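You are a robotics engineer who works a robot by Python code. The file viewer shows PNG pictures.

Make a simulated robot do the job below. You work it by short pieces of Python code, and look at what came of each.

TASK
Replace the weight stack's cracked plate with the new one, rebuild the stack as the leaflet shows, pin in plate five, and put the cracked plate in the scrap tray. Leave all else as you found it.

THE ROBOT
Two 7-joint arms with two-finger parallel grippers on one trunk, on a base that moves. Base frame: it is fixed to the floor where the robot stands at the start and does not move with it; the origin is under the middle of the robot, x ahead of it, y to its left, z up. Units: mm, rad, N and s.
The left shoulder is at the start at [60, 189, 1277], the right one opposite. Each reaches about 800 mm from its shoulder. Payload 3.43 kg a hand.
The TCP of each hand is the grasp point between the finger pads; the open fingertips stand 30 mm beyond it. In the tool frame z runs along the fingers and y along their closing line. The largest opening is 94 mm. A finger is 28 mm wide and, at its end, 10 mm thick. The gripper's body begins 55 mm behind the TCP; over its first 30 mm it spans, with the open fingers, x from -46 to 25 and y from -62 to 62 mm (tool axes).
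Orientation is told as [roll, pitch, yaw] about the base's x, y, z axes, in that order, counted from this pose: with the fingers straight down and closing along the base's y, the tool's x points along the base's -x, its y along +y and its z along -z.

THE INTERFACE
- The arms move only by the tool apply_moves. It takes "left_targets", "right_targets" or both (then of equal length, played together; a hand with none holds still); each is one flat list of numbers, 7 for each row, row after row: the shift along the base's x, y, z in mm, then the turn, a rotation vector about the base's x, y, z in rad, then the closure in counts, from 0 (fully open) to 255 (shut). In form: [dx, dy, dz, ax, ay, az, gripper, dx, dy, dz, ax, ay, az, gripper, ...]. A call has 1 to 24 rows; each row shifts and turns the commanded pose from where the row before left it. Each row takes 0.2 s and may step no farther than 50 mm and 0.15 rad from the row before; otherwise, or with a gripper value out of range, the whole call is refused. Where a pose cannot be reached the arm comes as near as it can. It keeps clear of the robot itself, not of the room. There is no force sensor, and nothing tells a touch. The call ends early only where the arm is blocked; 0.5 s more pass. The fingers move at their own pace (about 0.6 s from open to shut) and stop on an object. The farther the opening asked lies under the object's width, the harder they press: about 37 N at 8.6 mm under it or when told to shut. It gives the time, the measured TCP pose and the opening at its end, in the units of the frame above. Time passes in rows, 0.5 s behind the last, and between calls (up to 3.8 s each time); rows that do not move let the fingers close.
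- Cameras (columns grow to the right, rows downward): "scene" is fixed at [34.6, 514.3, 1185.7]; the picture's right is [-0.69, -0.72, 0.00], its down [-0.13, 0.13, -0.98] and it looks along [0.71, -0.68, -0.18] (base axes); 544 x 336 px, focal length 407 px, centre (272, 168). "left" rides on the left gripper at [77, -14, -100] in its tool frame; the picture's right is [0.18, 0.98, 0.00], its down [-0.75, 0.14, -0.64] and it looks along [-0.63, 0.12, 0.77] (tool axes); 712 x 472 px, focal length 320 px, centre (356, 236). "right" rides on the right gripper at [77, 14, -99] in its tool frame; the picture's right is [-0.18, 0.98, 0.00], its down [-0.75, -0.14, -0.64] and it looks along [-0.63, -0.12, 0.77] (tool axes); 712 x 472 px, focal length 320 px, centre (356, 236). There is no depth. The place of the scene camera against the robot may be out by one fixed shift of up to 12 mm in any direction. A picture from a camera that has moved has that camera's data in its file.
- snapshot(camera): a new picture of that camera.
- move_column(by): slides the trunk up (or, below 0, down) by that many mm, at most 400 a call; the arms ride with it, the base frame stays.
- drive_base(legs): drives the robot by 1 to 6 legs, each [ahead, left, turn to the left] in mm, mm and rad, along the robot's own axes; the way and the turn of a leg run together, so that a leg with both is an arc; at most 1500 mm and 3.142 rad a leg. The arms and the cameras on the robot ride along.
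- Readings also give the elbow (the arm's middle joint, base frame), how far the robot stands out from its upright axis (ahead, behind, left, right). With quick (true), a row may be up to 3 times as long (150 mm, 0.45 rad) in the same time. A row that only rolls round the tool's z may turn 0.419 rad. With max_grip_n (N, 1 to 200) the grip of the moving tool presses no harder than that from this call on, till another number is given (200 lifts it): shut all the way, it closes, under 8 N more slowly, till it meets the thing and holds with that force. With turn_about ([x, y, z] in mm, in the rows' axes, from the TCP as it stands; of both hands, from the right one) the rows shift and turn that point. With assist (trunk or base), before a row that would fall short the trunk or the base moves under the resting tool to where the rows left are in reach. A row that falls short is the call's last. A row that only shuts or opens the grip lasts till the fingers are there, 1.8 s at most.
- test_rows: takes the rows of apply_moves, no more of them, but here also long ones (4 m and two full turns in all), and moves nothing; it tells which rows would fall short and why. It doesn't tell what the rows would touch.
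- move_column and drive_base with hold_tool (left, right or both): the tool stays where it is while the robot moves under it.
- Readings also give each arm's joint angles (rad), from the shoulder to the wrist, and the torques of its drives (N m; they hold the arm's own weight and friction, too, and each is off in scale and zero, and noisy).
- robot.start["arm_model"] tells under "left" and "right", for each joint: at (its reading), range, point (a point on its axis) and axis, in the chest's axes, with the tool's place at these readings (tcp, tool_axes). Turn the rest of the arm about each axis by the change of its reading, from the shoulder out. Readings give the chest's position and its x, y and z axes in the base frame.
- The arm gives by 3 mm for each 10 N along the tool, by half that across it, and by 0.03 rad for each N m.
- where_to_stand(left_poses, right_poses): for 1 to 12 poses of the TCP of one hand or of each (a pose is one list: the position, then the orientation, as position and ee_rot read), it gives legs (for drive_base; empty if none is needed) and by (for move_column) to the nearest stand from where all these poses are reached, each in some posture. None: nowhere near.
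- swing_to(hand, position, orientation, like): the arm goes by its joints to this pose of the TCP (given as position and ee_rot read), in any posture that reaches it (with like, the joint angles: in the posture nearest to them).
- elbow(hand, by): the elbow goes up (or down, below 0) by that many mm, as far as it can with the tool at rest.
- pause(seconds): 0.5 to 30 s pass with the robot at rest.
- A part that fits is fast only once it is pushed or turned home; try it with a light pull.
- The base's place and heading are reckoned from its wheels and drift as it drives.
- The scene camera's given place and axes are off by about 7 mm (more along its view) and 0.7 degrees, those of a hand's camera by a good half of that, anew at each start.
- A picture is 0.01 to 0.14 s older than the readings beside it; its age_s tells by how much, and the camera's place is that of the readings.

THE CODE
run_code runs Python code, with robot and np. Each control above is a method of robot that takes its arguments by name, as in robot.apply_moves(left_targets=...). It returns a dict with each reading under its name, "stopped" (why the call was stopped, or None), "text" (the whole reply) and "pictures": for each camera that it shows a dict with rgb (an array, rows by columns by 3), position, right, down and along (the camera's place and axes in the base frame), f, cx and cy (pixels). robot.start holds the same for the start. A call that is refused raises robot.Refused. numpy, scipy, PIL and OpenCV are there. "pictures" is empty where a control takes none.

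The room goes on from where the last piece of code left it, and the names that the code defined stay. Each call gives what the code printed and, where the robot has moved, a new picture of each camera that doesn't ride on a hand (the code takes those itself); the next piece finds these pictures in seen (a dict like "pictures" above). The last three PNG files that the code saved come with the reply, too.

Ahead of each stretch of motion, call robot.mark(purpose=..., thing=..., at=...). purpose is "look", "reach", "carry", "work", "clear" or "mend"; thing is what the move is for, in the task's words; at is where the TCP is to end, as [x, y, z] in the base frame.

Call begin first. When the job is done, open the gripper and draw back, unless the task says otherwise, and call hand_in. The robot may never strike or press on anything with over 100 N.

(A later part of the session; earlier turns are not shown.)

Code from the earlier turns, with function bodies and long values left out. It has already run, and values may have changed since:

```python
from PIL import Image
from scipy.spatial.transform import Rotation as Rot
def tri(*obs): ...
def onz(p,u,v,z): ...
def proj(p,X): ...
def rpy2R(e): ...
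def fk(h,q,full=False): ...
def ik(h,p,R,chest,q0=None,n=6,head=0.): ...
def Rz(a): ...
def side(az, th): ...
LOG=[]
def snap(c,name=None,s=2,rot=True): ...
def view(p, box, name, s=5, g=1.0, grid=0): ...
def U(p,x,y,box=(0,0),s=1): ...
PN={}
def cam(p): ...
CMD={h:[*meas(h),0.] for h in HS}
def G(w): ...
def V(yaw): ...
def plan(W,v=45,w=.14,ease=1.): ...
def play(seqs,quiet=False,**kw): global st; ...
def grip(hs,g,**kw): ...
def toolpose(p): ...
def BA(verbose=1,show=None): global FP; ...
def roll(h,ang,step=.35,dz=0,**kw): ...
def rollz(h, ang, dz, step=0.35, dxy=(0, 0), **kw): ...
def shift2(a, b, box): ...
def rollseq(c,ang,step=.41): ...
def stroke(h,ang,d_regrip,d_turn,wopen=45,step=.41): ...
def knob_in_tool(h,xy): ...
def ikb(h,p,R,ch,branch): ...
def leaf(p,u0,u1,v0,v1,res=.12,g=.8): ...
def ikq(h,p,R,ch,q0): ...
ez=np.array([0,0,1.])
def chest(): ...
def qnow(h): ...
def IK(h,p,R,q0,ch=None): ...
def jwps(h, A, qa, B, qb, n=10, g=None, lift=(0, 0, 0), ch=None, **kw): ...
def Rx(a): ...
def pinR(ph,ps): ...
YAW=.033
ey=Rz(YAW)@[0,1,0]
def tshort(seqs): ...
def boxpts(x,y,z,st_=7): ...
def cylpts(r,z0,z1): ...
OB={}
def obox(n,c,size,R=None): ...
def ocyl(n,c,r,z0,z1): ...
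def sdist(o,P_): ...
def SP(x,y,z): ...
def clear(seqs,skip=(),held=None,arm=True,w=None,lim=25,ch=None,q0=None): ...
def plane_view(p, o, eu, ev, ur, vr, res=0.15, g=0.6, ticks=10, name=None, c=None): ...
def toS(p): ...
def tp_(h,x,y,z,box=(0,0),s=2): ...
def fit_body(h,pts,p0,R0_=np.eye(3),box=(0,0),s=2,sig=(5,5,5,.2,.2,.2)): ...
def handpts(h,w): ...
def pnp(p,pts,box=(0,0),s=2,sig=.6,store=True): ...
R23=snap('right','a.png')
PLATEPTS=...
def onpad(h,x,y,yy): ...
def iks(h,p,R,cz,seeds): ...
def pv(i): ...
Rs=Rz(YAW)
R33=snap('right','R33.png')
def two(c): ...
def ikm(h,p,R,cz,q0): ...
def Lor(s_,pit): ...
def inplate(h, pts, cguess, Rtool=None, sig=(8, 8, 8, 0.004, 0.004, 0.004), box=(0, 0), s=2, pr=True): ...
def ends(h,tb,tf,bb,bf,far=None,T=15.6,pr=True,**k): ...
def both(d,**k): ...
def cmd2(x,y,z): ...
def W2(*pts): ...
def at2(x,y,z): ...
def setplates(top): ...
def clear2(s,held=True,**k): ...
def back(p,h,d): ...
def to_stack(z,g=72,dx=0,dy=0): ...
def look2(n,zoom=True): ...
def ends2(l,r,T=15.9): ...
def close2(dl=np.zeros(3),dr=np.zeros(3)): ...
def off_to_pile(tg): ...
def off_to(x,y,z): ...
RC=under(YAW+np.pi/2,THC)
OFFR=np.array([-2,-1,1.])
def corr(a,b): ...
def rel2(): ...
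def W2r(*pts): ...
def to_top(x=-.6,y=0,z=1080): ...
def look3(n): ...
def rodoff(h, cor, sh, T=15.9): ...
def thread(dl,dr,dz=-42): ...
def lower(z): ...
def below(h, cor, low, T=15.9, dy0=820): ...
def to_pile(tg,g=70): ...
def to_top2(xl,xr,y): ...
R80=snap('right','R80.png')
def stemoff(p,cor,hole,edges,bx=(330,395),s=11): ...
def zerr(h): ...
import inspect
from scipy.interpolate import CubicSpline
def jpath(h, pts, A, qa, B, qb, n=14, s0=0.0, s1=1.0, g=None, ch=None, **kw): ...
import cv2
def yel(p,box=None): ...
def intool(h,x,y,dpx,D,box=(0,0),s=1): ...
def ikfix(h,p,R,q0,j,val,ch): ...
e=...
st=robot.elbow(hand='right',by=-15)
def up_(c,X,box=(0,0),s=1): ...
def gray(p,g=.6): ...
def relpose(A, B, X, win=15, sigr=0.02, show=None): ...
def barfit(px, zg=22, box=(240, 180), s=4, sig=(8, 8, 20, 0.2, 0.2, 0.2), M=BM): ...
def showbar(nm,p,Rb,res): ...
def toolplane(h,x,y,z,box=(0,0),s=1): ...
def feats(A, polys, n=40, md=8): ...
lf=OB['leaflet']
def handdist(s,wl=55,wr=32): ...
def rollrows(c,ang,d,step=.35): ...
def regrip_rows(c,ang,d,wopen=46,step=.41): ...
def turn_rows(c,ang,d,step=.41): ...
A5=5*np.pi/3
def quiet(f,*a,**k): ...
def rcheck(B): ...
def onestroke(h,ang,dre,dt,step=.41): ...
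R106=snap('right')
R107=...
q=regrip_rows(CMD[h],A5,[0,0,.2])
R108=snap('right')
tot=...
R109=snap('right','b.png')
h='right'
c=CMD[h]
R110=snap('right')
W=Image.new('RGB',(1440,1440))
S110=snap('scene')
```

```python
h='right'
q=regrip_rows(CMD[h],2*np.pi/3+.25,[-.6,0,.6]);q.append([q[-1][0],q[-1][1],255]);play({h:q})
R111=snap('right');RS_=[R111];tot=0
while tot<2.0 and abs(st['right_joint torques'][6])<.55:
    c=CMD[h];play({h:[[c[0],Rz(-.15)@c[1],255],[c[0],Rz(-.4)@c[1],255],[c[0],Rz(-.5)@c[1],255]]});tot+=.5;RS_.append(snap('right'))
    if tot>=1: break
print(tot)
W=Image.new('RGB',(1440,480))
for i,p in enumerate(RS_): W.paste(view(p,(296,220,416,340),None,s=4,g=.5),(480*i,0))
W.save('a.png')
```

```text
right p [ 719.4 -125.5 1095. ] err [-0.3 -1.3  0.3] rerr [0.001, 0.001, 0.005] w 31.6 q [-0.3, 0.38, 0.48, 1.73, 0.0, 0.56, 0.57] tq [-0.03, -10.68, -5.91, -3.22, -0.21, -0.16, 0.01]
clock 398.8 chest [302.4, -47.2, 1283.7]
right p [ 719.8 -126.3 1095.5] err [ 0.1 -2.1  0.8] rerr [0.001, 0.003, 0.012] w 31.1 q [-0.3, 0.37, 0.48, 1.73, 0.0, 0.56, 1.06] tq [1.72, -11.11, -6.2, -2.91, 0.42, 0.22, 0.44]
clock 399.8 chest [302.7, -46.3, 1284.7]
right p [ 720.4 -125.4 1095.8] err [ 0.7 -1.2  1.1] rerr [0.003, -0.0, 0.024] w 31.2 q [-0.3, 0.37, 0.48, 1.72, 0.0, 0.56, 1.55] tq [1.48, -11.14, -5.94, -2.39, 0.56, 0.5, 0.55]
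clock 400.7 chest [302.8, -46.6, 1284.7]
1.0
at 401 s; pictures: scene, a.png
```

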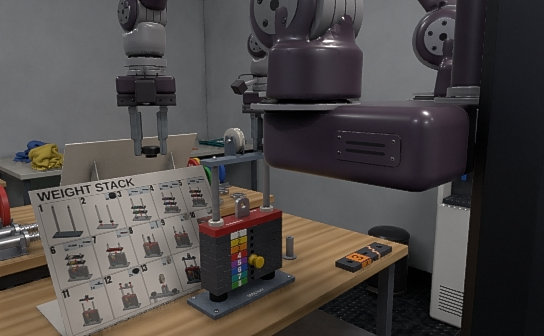

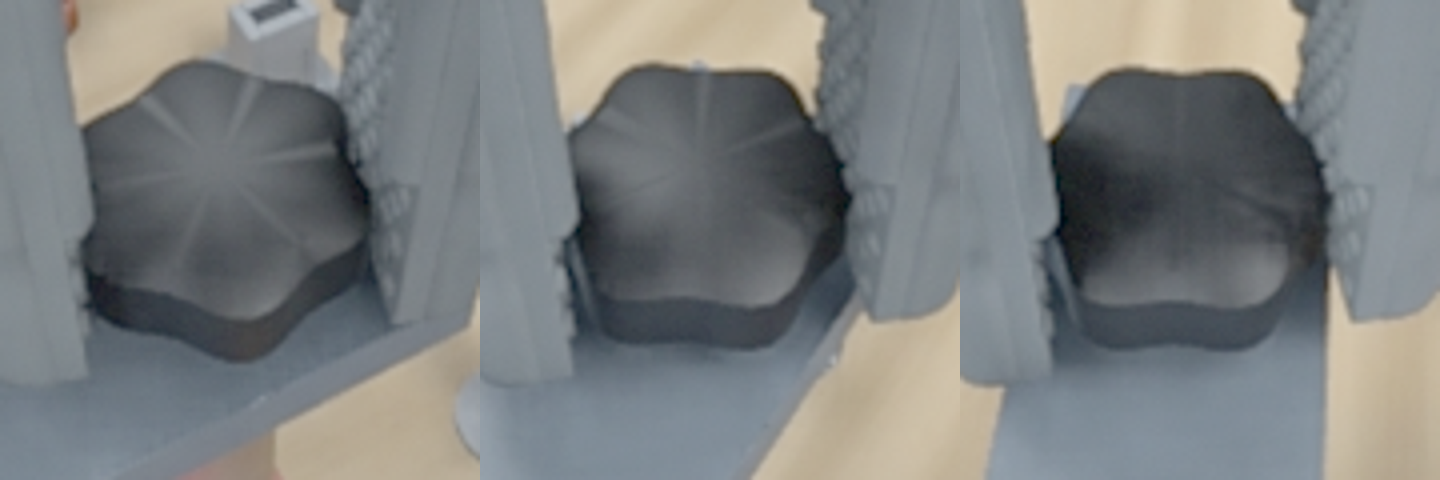

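```python
h='right'
c=CMD[h];play({h:[[c[0],Rz(-.15)@c[1],255],[c[0],Rz(-.4)@c[1],255],[c[0],Rz(-.5)@c[1],255]]});RS_.append(snap('right'))
W=Image.new('RGB',(1440,480))
for i,p in enumerate(RS_[-3:]): W.paste(view(p,(296,220,416,340),None,s=4,g=.5),(480*i,0))
W.save('a.png')
```

```text
right p [ 720.9 -125.6 1095.8] err [ 1.2 -1.4  1.1] rerr [0.0, 0.0, 0.015] w 32.0 q [-0.3, 0.37, 0.48, 1.73, 0.0, 0.56, 2.06] tq [0.27, -10.46, -5.6, -1.69, 0.28, 1.28, 0.32]
clock 401.6 chest [303.9, -46.1, 1284.7]
at 402 s; pictures: scene, a.png
```

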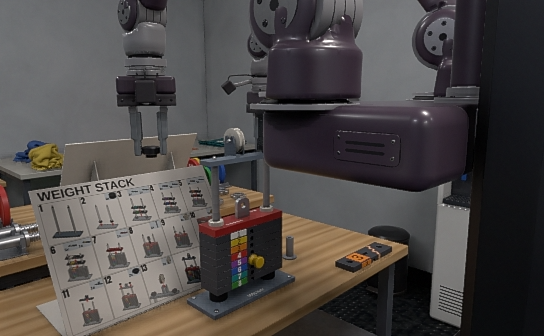

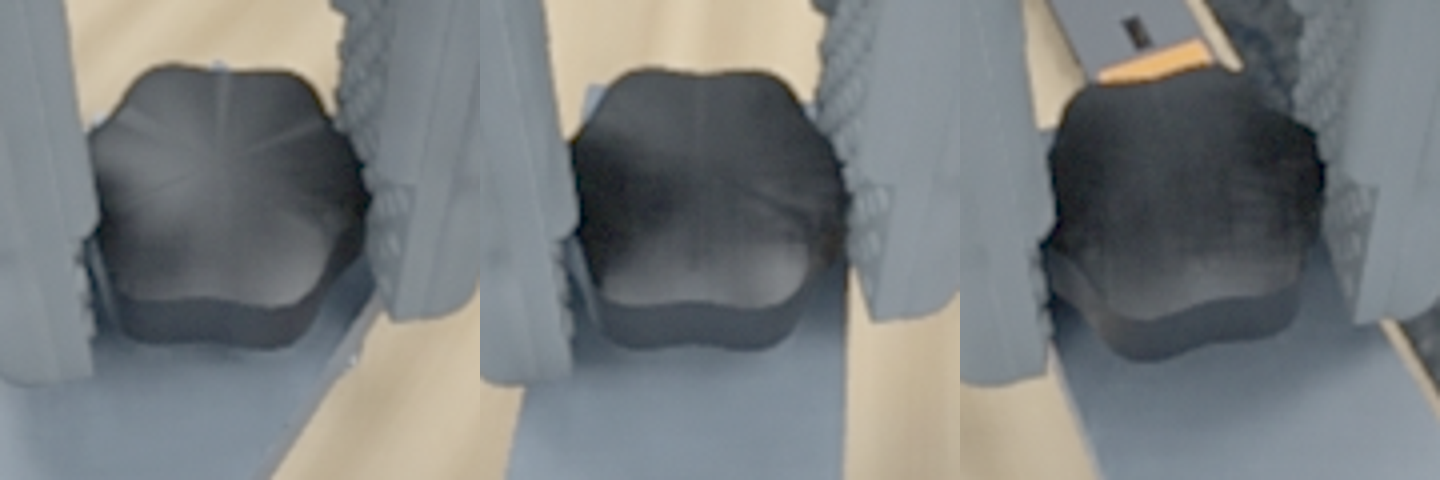

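```python
OB['knobRs']=('c',np.array([721.9,-126.3]),18,(1059,1077))
TC=np.array([1074,-80,750.]);cands=[]
for p in LOG:
    if p['hand']=='scene' or p.get('stand0'): continue
    c=cam(p);X=np.array([[1030,-200,765],[1118,-200,765],[1118,40,765],[1030,40,765.]])
    if ((X-c['position'])@c['along']).min()<50: continue
    uv=np.array([712,472])-proj(c,X)
    if (uv[:,0]>0).all() and (uv[:,0]<712).all() and (uv[:,1]>0).all() and (uv[:,1]<472).all():
        a=p['rgb'][::-1,::-1].astype(float);m=np.zeros(a.shape[:2],np.uint8);cv2.fillPoly(m,[uv.astype(np.int32)],1)
        red=((a[...,0]>1.8*a[...,1])&(a[...,0]>40)&(m>0)).sum()
        if red>300: cands.append((int(red),round(red/m.sum(),2),p['id'],p['hand'],np.round(c['position']).tolist()))
for c in sorted(cands,reverse=True)[:16]: print(c)
print(R80['id'],R33['id'],R23['id'])
ids=[R80['id'],R33['id'],R23['id']]+[c[2] for c in sorted(cands,reverse=True)[:3]]
W=Image.new('RGB',(712*2,472*3))
for i,k in enumerate(ids): W.paste(view(LOG[k],(0,0,712,472),None,s=1,g=.8),(712*(i%2),472*(i//2)))
W.save('a.png')
```

```text
(9128, np.float64(0.49), 73, 'right', [864.0, -259.0, 1060.0])
(9120, np.float64(0.51), 71, 'right', [865.0, -260.0, 1082.0])
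(8203, np.float64(0.48), 212, 'right', [862.0, -259.0, 1089.0])
(6174, np.float64(0.71), 98, 'right', [714.0, -331.0, 1098.0])
(6144, np.float64(0.71), 94, 'right', [713.0, -332.0, 1097.0])
(1529, np.float64(0.18), 270, 'right', [673.0, -63.0, 1191.0])
(1384, np.float64(0.46), 1, 'right', [544.0, -180.0, 1338.0])
(1365, np.float64(0.47), 6, 'right', [542.0, -179.0, 1337.0])
(1346, np.float64(0.46), 25, 'right', [543.0, -180.0, 1337.0])
(461, np.float64(0.11), 66, 'right', [618.0, -41.0, 1038.0])
208 94 71
at 402 s; pictures: a.png
```

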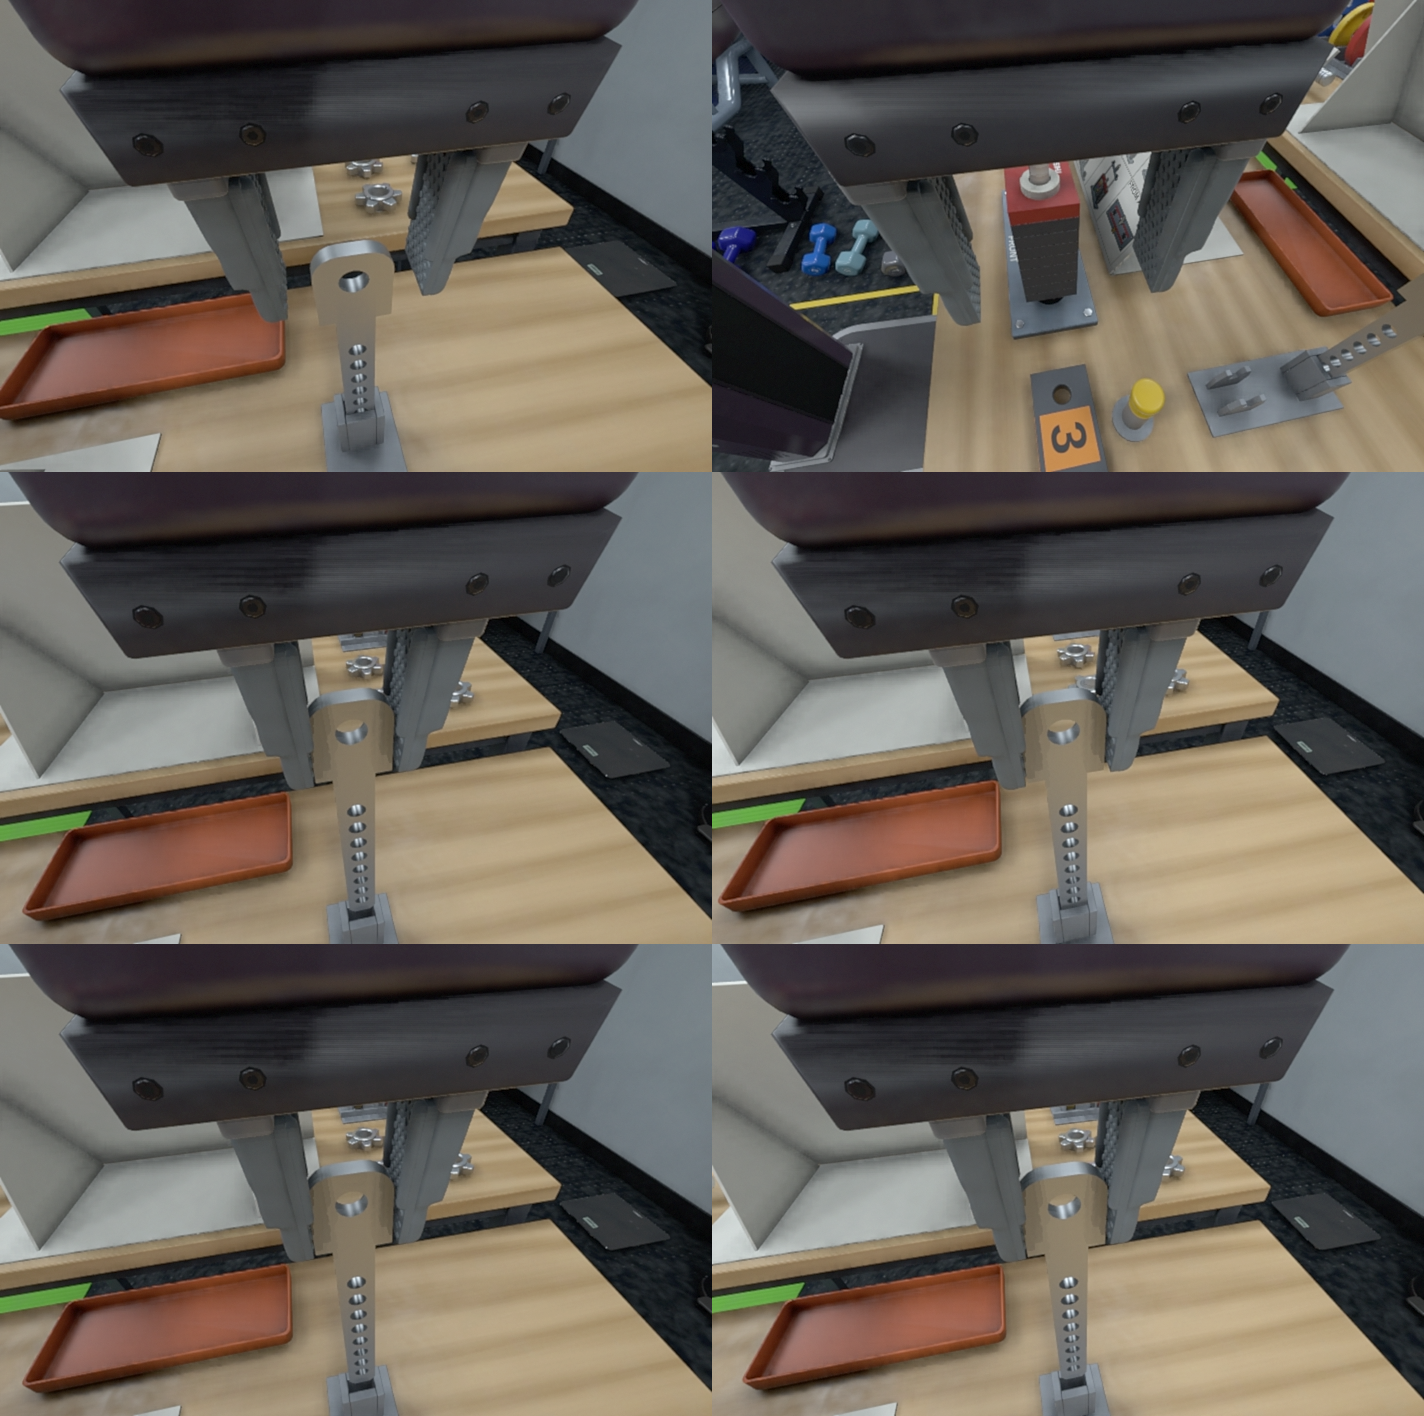

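```python
view(LOG[71],(10,305,310,460),'a.png',s=4.6,g=.75)
view(LOG[98],(505,160,695,330),'b.png',s=7,g=.75)
print(list(PN.keys()))
```

```text
[0, 1, 3, 4, 5, 8, 24, 28, 31, 36, 39, 43, 49, 65, 66, 54, 69, 77, 78, 79]
at 402 s; pictures: a.png, b.png
```

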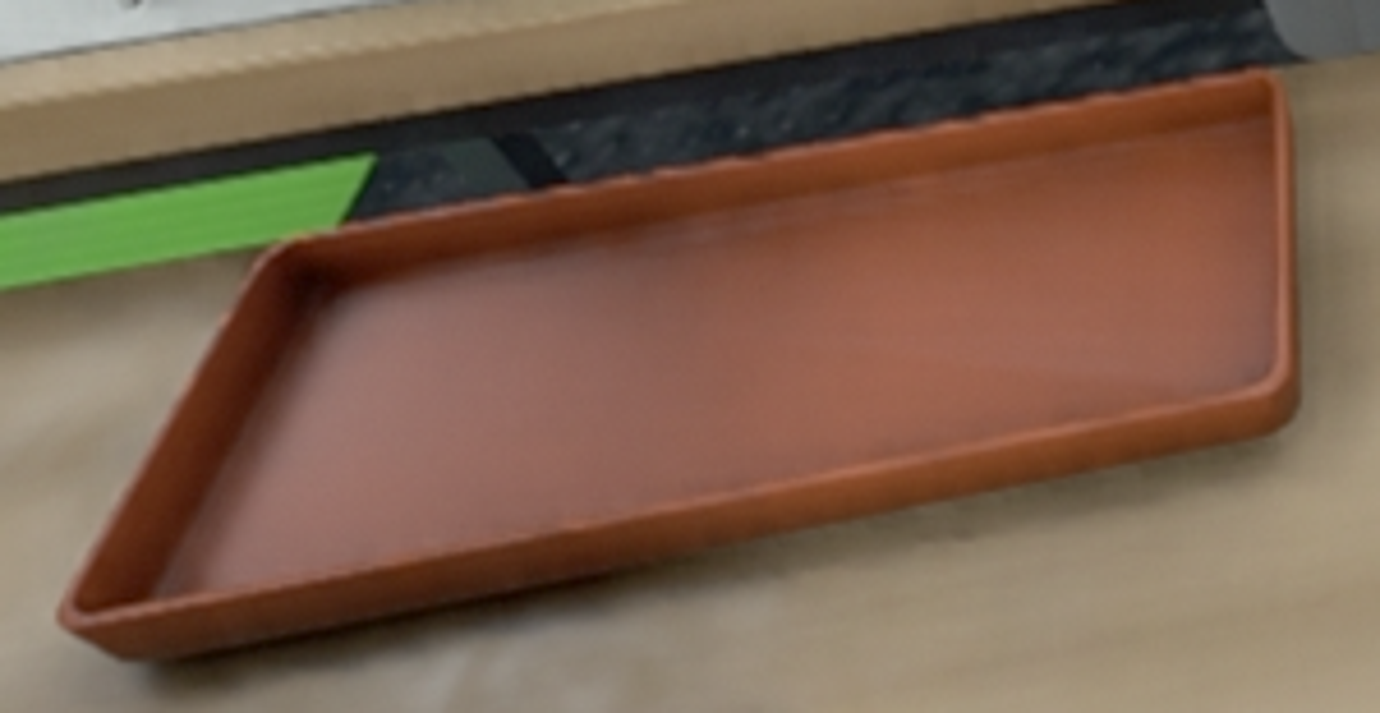

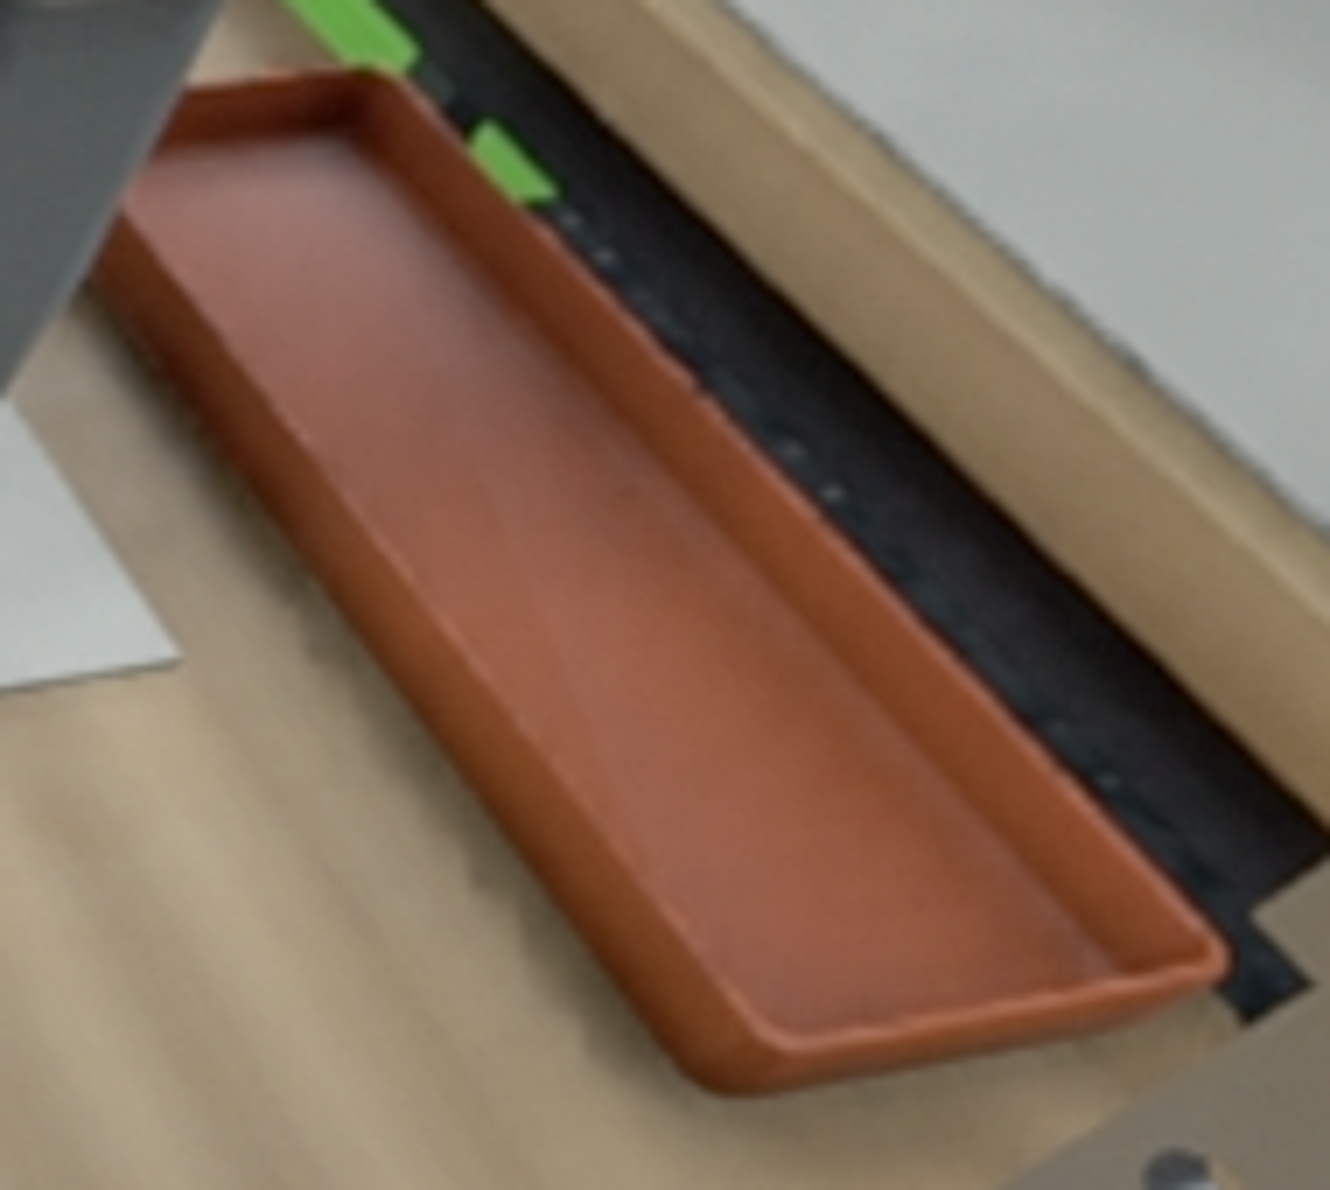

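```python
a,b=cam(LOG[71]),cam(LOG[98]);ua=lambda x,y:U(a,x,y,(10,305),4.6);ub=lambda x,y:U(b,x,y,(505,160),7)
for nm,pa,pb in (('FR',(1283,385),(770,1050)),('BR',(1277,72),(1235,965)),('BL',(275,245),(385,65)),('FRbot',(1292,425),(710,1100))):
    print(nm,tri(ua(*pa),ub(*pb)))
for z in (756,760,764):
    print(z,[np.round(toS(onz(*ua(*p),z))[:2],1) for p in [(58,622),(1283,385),(1277,72),(275,245)]],[np.round(toS(onz(*ub(*p),z))[:2],1) for p in [(770,1050),(1235,965),(385,65)]])
print('bottom',[np.round(toS(onz(*ua(*p),739.5))[:2],1) for p in [(115,665),(1292,425)]],np.round(toS(onz(*ub(710,1100),739.5))[:2],1))
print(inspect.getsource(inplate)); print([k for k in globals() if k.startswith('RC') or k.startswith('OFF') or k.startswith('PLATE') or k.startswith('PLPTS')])
```

```text
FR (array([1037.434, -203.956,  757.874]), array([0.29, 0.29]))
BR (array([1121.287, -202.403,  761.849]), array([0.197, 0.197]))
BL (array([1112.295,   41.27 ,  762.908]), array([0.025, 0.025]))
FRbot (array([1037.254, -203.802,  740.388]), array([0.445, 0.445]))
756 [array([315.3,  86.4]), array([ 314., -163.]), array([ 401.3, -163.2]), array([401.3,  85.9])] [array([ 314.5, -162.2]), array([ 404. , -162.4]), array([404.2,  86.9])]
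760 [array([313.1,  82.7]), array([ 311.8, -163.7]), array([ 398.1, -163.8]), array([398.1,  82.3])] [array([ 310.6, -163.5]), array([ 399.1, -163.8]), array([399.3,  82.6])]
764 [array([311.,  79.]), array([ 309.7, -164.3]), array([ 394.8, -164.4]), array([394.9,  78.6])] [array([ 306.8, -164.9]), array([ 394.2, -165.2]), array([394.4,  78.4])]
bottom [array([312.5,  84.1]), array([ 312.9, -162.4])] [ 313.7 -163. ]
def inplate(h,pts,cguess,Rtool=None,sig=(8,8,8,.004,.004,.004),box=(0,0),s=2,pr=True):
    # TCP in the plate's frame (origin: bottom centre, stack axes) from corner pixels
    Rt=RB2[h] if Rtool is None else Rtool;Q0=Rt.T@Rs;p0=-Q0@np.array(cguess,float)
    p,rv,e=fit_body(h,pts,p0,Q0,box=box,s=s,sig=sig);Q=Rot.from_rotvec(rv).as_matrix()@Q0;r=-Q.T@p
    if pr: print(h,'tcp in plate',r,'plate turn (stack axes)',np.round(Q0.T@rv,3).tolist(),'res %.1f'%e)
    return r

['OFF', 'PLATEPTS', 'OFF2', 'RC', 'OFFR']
at 402 s; pictures: none, as the robot has not moved
```

```python
print(RC,OFFR,PLATEPTS.min(0),PLATEPTS.max(0))
pT=SP(354.2,-50,742.5)-5*ey+36.4*ez;print(pT)
def armclear(h,q,ch,names):
    pts=fk(h,q,True)[2]+ch;best=1e9
    for a,b,r in ((pts[6],pts[5],48),(pts[5],pts[4],45),(pts[4],pts[3],55),(pts[3],pts[2],60),(pts[2],pts[1],65)):
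        Pw=a+np.linspace(0,1,14)[:,None]*(b-a)
        for n in names: best=min(best,sdist(OB[n],Pw).min()-r)
    return best
pC=SP(-99.5,-361,739.7)-5*ey+36.4*ez
e,qC=ik('right',pC,RC,chest(),q0=[0.5,1.0,0.3,1.5,-.5,-.3,-2.0],n=1);print('pick',e,qC)
e,qC2=ik('right',pC,RC,chest(),q0=[0.5,1.0,0.3,1.5,1.5,.3,2.5],n=1);print('pick2',e,qC2)
for bx in (470,500,530):
  for by in (-47,-150,-250):
    out=[]
    for cz in (1283,1220,1160,1100):
        ch=np.array([bx,by,cz]);e,q=ik('right',pT,RC,ch,q0=[-.3,1.5,0.1,.6,-.4,.8,-.9],n=1)
        out.append('%d: e%.0f c%.0f %s'%(cz,e,armclear('right',q,ch,['leaflet']),np.round(q,1).tolist() if e<1 else ''))
    print(bx,by,' | '.join(out))
```

```text
Traceback (most recent call last):
  File "code215", line 1, in <module>
    print(RC,OFFR,PLATEPTS.min(0),PLATEPTS.max(0))
                  ^^^^^^^^^^^^
AttributeError: 'dict' object has no attribute 'min'
at 402 s; pictures: none, as the robot has not moved
```

```python
print(RC,OFFR)
pT=SP(354.2,-50,742.5)-5*ey+36.4*ez;print(pT)
def armclear(h,q,ch,names):
    pts=fk(h,q,True)[2]+ch;best=1e9
    for a,b,r in ((pts[6],pts[5],48),(pts[5],pts[4],45),(pts[4],pts[3],55),(pts[3],pts[2],60),(pts[2],pts[1],65)):
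        Pw=a+np.linspace(0,1,14)[:,None]*(b-a)
        for n in names: best=min(best,sdist(OB[n],Pw).min()-r)
    return best
pC=SP(-99.5,-361,739.7)-5*ey+36.4*ez
e,qC=ik('right',pC,RC,chest(),q0=[0.5,1.0,0.3,1.5,-.5,-.3,-2.0],n=1);print('pick',e,qC)
e,qC2=ik('right',pC,RC,chest(),q0=[0.5,1.0,0.3,1.5,1.5,.3,2.5],n=1);print('pick2',e,qC2)
for bx in (470,500,530):
  for by in (-47,-150,-250):
    out=[]
    for cz in (1283,1220,1160,1100):
        ch=np.array([bx,by,cz]);e,q=ik('right',pT,RC,ch,q0=[-.3,1.5,0.1,.6,.4,.8,-1.6],n=1)
        out.append('%d: e%.0f c%.0f %s'%(cz,e,armclear('right',q,ch,['leaflet']),np.round(q,1).tolist() if e<1 else ''))
    print(bx,by,' | '.join(out))
print([(p['id'],np.round(p['tcp']).tolist(),np.round(p['rpy'],2).tolist(),p['w'],np.round(p['q'],2).tolist()) for p in LOG if p['hand']=='right' and np.abs(rpy2R(p['rpy'])-RC).max()<.05])
```

```text
[[ 0.032 -0.999 -0.009]
 [-0.961 -0.033  0.275]
 [-0.276  0.    -0.961]] [-2. -1.  1.]
[1075.222  -94.584  778.9  ]
pick 0.008412796478347792 [ 0.73   1.595  0.009  1.493 -2.438 -0.312  0.109]
pick2 8.991964191813615 [ 0.738  1.697 -0.215  1.665  0.957  0.263  2.982]
470 -47 1283: e30 c25  | 1220: e9 c29  | 1160: e0 c34 [-0.2, 1.6, -0.0, 0.6, 0.3, 0.9, -1.7] | 1100: e0 c35 [-0.2, 1.4, 0.1, 0.7, 0.3, 0.9, -1.7]
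470 -150 1283: e48 c36  | 1220: e26 c39  | 1160: e12 c41  | 1100: e6 c42 
470 -250 1283: e76 c43  | 1220: e54 c49  | 1160: e38 c52  | 1100: e28 c52 
500 -47 1283: e11 c33  | 1220: e0 c44 [-0.2, 1.7, 0.1, 0.6, 0.4, 0.8, -1.7] | 1160: e0 c47 [-0.2, 1.4, 0.2, 0.8, 0.4, 0.8, -1.7] | 1100: e0 c46 [-0.2, 1.2, 0.2, 0.9, 0.4, 0.8, -1.7]
500 -150 1283: e28 c42  | 1220: e7 c45  | 1160: e0 c50 [-0.3, 1.6, 0.1, 0.6, 0.4, 0.9, -1.5] | 1100: e0 c50 [-0.3, 1.3, 0.1, 0.7, 0.4, 0.9, -1.5]
500 -250 1283: e58 c49  | 1220: e36 c53  | 1160: e20 c55  | 1100: e12 c56 
530 -47 1283: e0 c50 [-0.2, 1.8, 0.1, 0.5, 0.4, 0.7, -1.7] | 1220: e0 c57 [-0.2, 1.5, 0.3, 0.7, 0.5, 0.6, -1.8] | 1160: e0 c57 [-0.2, 1.2, 0.3, 0.9, 0.5, 0.6, -1.8] | 1100: e0 c55 [-0.2, 1.1, 0.3, 1.1, 0.5, 0.7, -1.8]
530 -150 1283: e10 c49  | 1220: e0 c57 [-0.4, 1.6, 0.1, 0.6, 0.4, 0.7, -1.5] | 1160: e0 c58 [-0.4, 1.4, 0.2, 0.8, 0.4, 0.7, -1.6] | 1100: e0 c58 [-0.4, 1.2, 0.2, 0.9, 0.4, 0.7, -1.5]
530 -250 1283: e40 c55  | 1220: e17 c58  | 1160: e2 c59  | 1100: e0 c60 [-0.5, 1.5, 0.0, 0.6, 0.3, 0.9, -1.3]
[(145, [721.0, -326.0, 792.0], [0.0, -0.28, 1.61], 74.4, [0.38, 1.46, 0.23, 1.29, -2.39, -0.38, 0.42]), (147, [722.0, -322.0, 776.0], [0.0, -0.28, 1.61], 57.7, [0.38, 1.52, 0.22, 1.24, -2.4, -0.38, 0.44]), (148, [618.0, -59.0, 844.0], [0.0, -0.28, 1.61], 57.9, [-0.44, 0.81, 1.07, 1.28, -1.09, -0.29, -0.08])]
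at 402 s; pictures: none, as the robot has not moved
```

```python
RC2=side(YAW+np.pi/2,np.radians(74));print(RC2)
OB['tray']=('b',SP(354.2,-41,750),np.array([45,124.5,11.]),Rs)
pr,Rr,gr=CMD['right'];pl,Rl,gl=CMD['left']
OFFR2=np.array([.5,1.8,0])
pCpre=pC+OFFR2-62*RC2[:,2]
pts=np.array([pr+[0,0,24],pr+[-3,-40,42],[700,-270,1105],[655,-395,975],pCpre])
d=np.r_[0,np.cumsum(np.linalg.norm(np.diff(pts,axis=0),axis=1))];cs=CubicSpline(d/d[-1],pts,bc_type='natural')
rv=Rot.from_matrix(RC2@Rr.T).as_rotvec()
WR=[dict(p=pts[0],v=20)]+[dict(p=cs(u),R=Rot.from_rotvec(rv*min(1,u*1.15)).as_matrix()@Rr,g=G(46+30*min(1,u*2)),v=30 if u<.1 else 45) for u in np.linspace(.04,1,22)]
CMD['right'][2]=G(46);sR=plan({'right':WR},45,.14,1.5)['right'];CMD['right'][2]=gr
pLover=np.array([718.2,22.3,1108.])
sL=plan({'left':[dict(p=pLover+[-2,12,11],R=V(2.6),r=10,v=28),dict(p=pLover,v=10)]},ease=1.5)['left'];print(len(sL),len(sR))
sL=[list(CMD['left'])]*(len(sR)-len(sL))+sL
s={'left':sL,'right':sR}
clear({'right':sR},lim=30);clear({'left':sL},w=32,lim=30);print(handdist(s,32,60))
q=qnow('right')
for k in sR[::2]:
    q=IK('right',k[0],k[1],q);print(np.round(k[0]),np.round(q,2))
print(tshort(s))
```

```text
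[[-0.032  0.999 -0.009]
 [ 0.961  0.033  0.275]
 [ 0.276  0.    -0.961]]
8 15
right 15 rows; near: {'finger/knobRs': (2.4, 1), 'finger/bar': (11.1, 1), 'finger/rodR': (13.5, 1)} ik 0.0 [0.76, 1.08, 0.72, 1.15, 0.47, 0.44, 0.33]
left 15 rows; near: {'finger/rodL': (14.3, 15), 'finger/bar': (18.5, 15), 'finger/pulley': (19.6, 15)} ik 0.0 [-0.33, 0.51, 0.17, 1.91, 0.0, 0.55, 2.93]
[141, 140, 163, 197, 238, 276, 313, 339, 347, 351, 354, 356, 363, 371, 375]
[ 720. -124. 1101.] [-0.3   0.36  0.48  1.73  0.    0.57  2.08]
[ 718. -148. 1130.] [-0.23  0.28  0.45  1.77  0.03  0.63  1.98]
[ 709. -222. 1130.] [0.   0.22 0.48 1.84 0.12 0.6  1.62]
[ 694. -294. 1089.] [0.25 0.27 0.58 1.81 0.24 0.52 1.22]
[ 673. -355. 1034.] [0.47 0.4  0.68 1.7  0.36 0.47 0.84]
[ 653. -400.  965.] [0.63 0.61 0.75 1.51 0.44 0.45 0.54]
[ 639. -425.  885.] [0.73 0.89 0.75 1.28 0.47 0.46 0.37]
[ 633. -436.  836.] [0.76 1.08 0.72 1.14 0.47 0.44 0.33]
every row is in reach
at 402 s; pictures: scene
```

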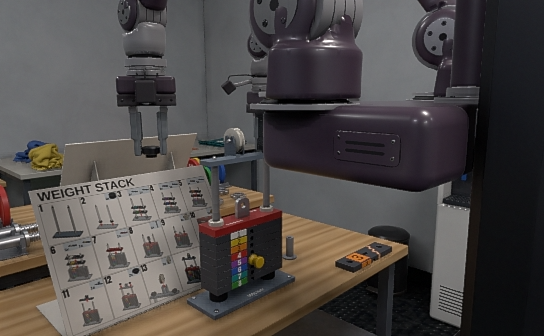

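```python
robot.mark(purpose='clear',thing='right knob',at=[float(x) for x in pts[1]])
grip('right',G(46),quiet=True);R115=snap('right')
robot.mark(purpose='carry',thing='left knob (right hand reaches for the cracked plate)',at=[717.,24.,1099.])
play(s)
R116=snap('right','b.png');L94=snap('left')
W=Image.new('RGB',(1424,944*2))
for i,p in enumerate([L94,LOG[20]]): W.paste(view(p,(0,0,712,472),None,s=2,g=.7),(0,944*i))
W.save('a.png')
S94=snap('scene');view(S94,(190,120,290,190),'s.png',s=11,g=.7)
```

```text
left p [ 716.3   23.8 1109.5] err [-1.9  1.5  1.5] rerr [0.0, 0.004, 0.002] w 31.2 q [-0.31, 0.48, 0.18, 1.92, 0.01, 0.58, 2.91] tq [-0.49, -7.6, -6.09, -4.78, -0.04, -0.07, 0.02]
right p [ 633.  -437.4  834.2] err [-0.094 -1.736 -1.498] rerr [0.001, 0.0, -0.003] w 76.0 q [0.75, 1.05, 0.71, 1.18, 0.48, 0.44, 0.33] tq [-0.19, -13.87, -4.97, -1.08, 0.06, 0.42, -0.04]
clock 406.4 chest [303.0, -49.1, 1276.8]
at 406 s; pictures: scene, b.png, a.png, s.png
```

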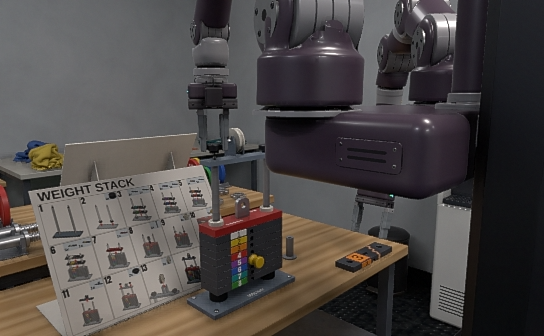

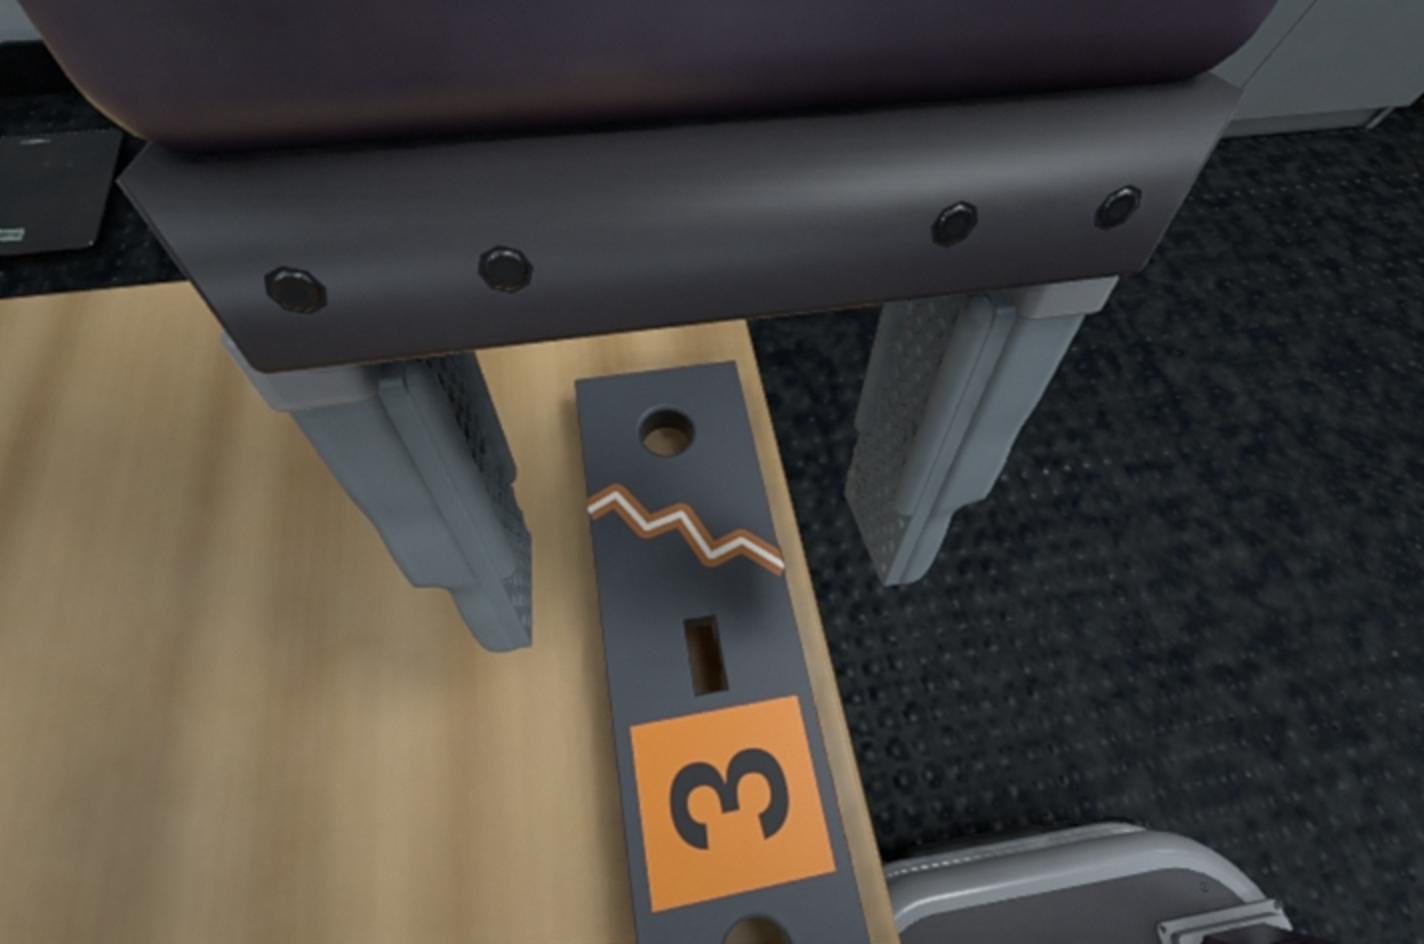

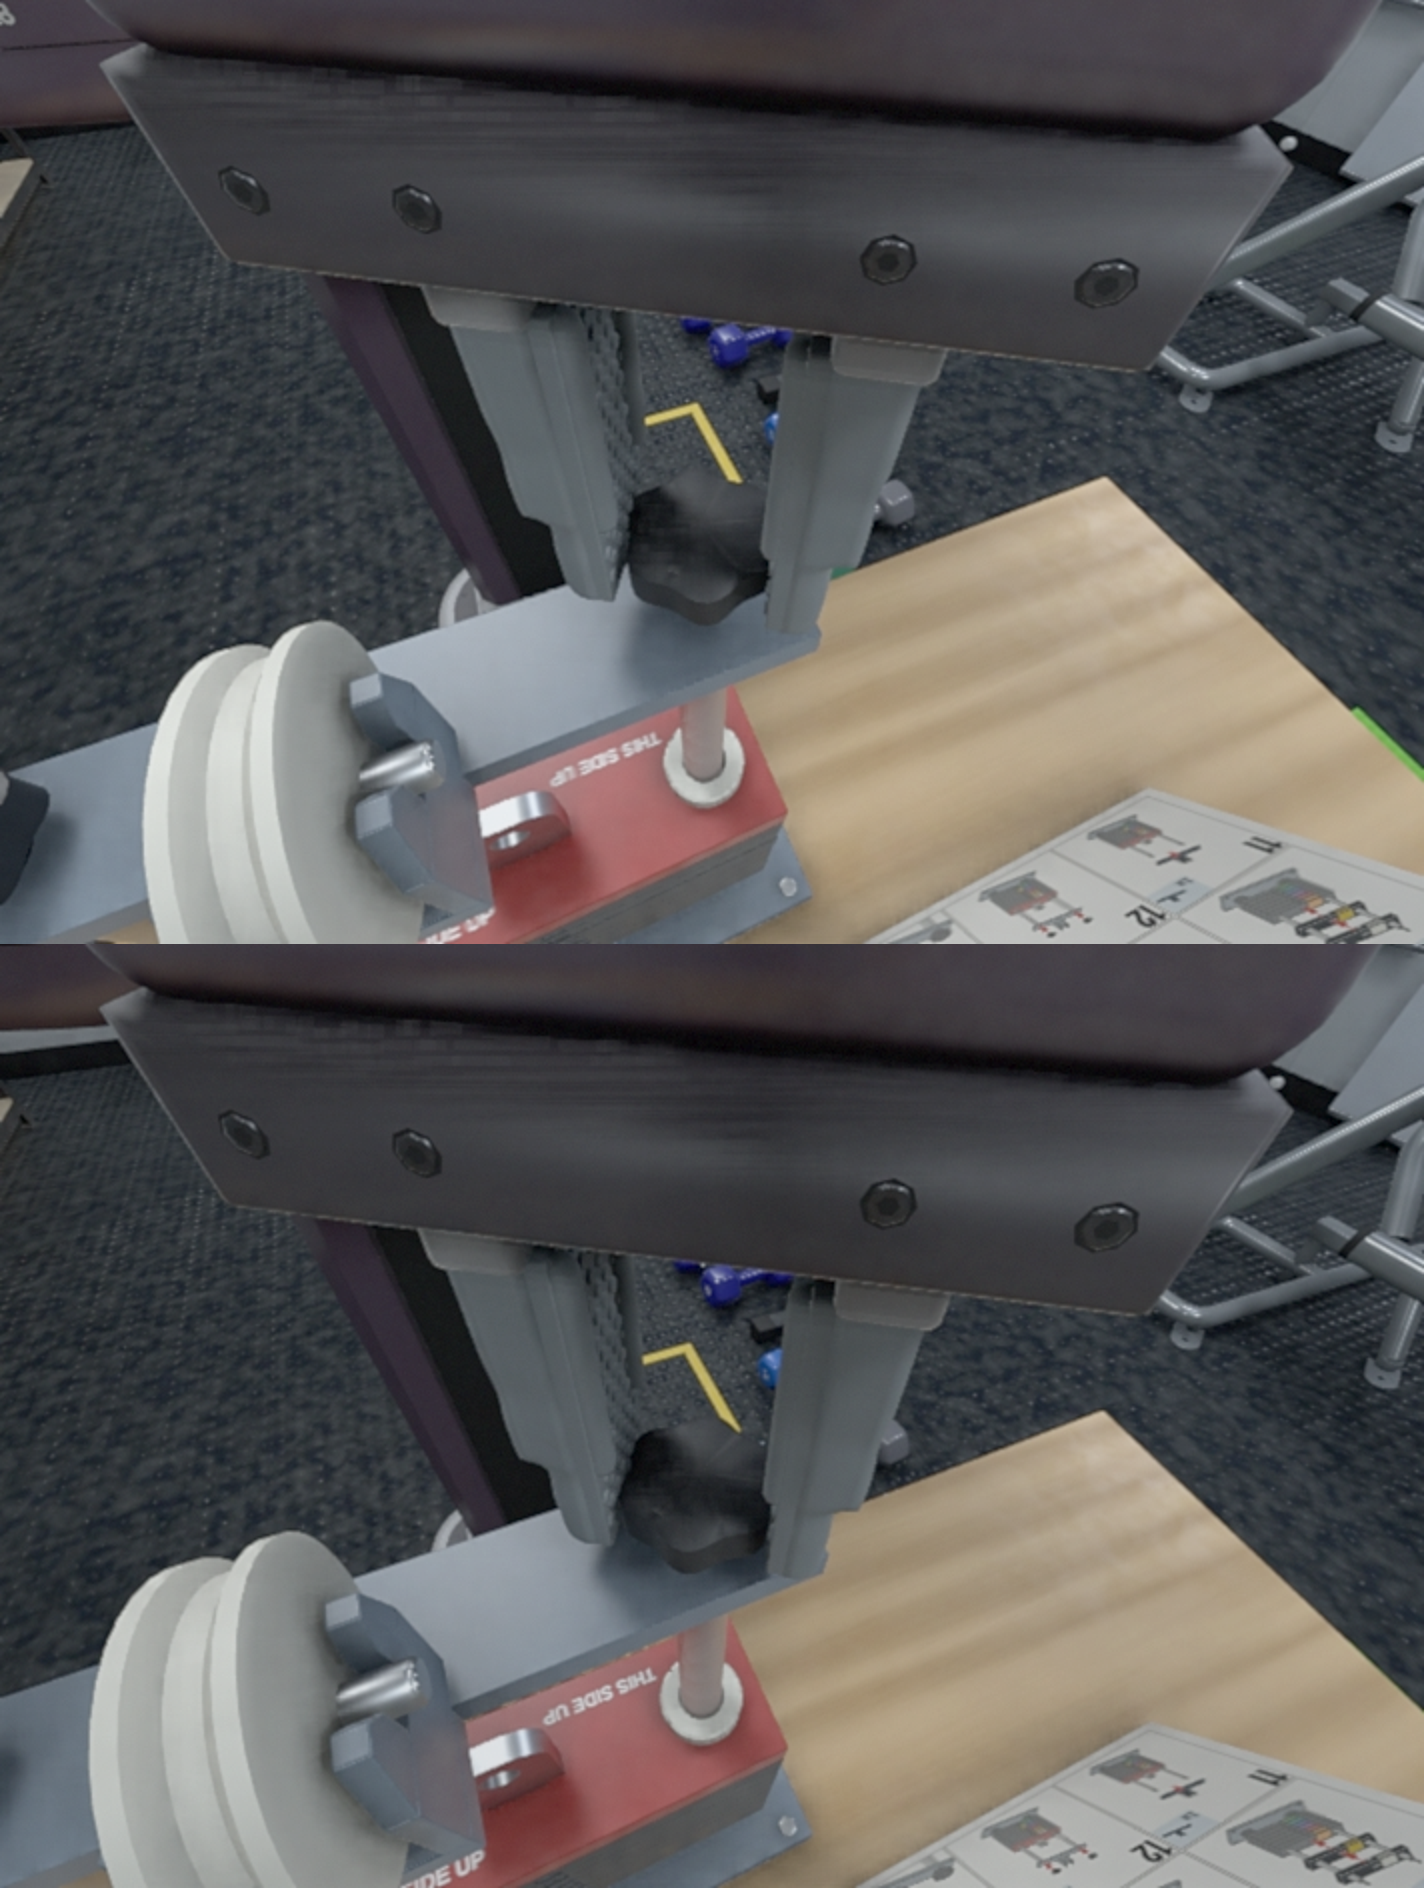

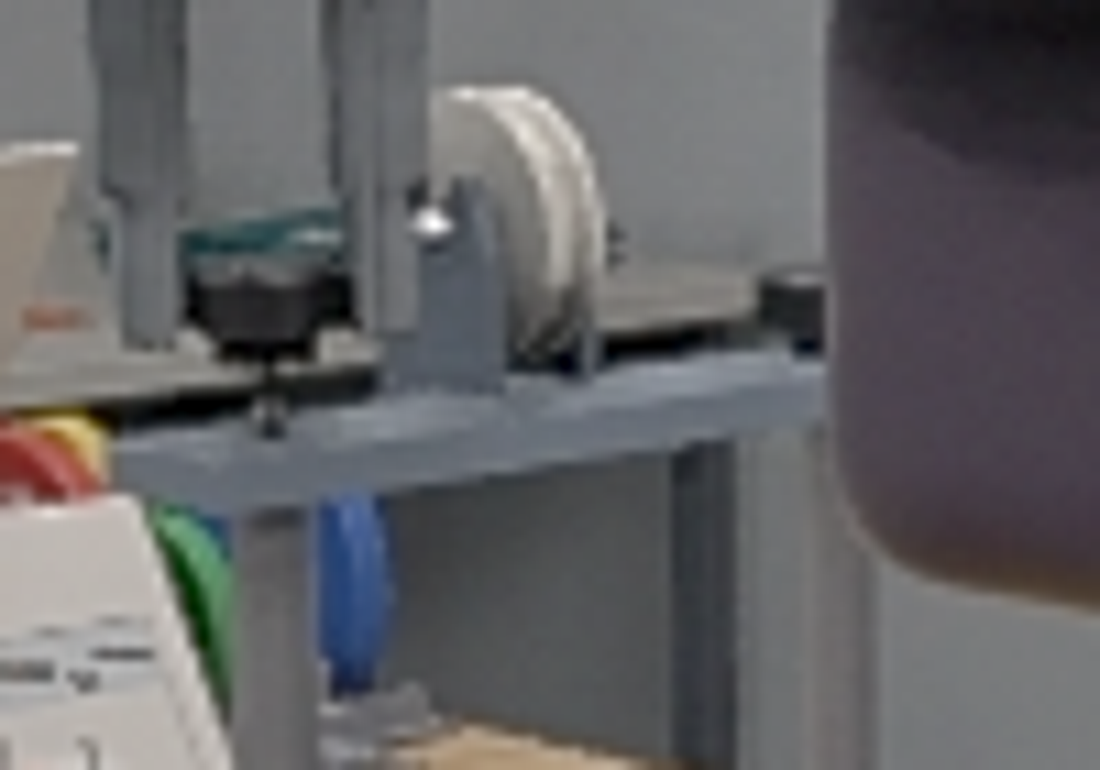

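```python
AL=LOG[20];pAL,RAL=toolpose(AL)
XLk=feats(AL,[([(245,392),(372,345),(390,400),(250,455)],([0,0,919.8],ez)),([(470,460),(575,395),(705,440),(705,466)],(lf[1],lf[3][:,2])),([(535,222),(570,222),(570,250),(535,250)],([0,0,739.5],ez)),([(590,130),(705,100),(705,230),(590,210)],([0,0,30],ez)),([(385,430),(410,430),(410,455),(385,455)],([0,0,752],ez))],n=16,md=6)
for n,B in (('22',LOG[22]),('18',LOG[18]),('16',LOG[16]),('14',LOG[14]),('L94',L94)):
    p,R=quiet(relpose,AL,B,XLk,win=13);print(n,p-pAL,Rot.from_matrix(R@RAL.T).as_rotvec(),'reading',B['tcp']-AL['tcp'],B['rpy']-AL['rpy'])
W=Image.new('RGB',(1440,480))
for i,p in enumerate([L94,LOG[20],LOG[22]]): W.paste(view(p,(296,215,416,335),None,s=4,g=.45),(480*i,0))
W.save('a.png')
cp=inplate('right',[((29,-100,16),(576,380)),((-29,-100,16),(735,362)),((0,-75,16),(666,431)),((0,0,16),(706,654))],(0,-22,96),Rtool=RC2,sig=(8,8,8,.006,.006,.05))
view(R116,(270,170,450,472),'b.png',s=4,g=.7)
```

```text
22 [-0.215 -0.739  2.933] [-0.002  0.001  0.007] reading [-0.2  0.1  2.3] [0.001 0.001 0.006]
18 [ 0.374  0.067 -1.333] [-0.005 -0.001  0.003] reading [ 0.3 -0.3 -2.8] [0.002 0.002 0.003]
16 [ 0.547 -0.17  -2.801] [ 0.001 -0.001  0.006] reading [ 0.  -1.  -2.9] [-0.003 -0.001  0.003]
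14 [ 0.188  0.266 -3.481] [-0.004  0.     0.006] reading [ 0.7 -0.2 -4.3] [0.004 0.001 0.001]
L94 [ 0.152 -0.279 10.664] [-0.004  0.003  0.012] reading [ 1.  -0.9 11. ] [ 0.003 -0.002  0.009]
right tcp in plate [  1.031 -21.285  96.981] plate turn (stack axes) [0.001, -0.003, -0.0] res 0.6
at 406 s; pictures: a.png, b.png
```

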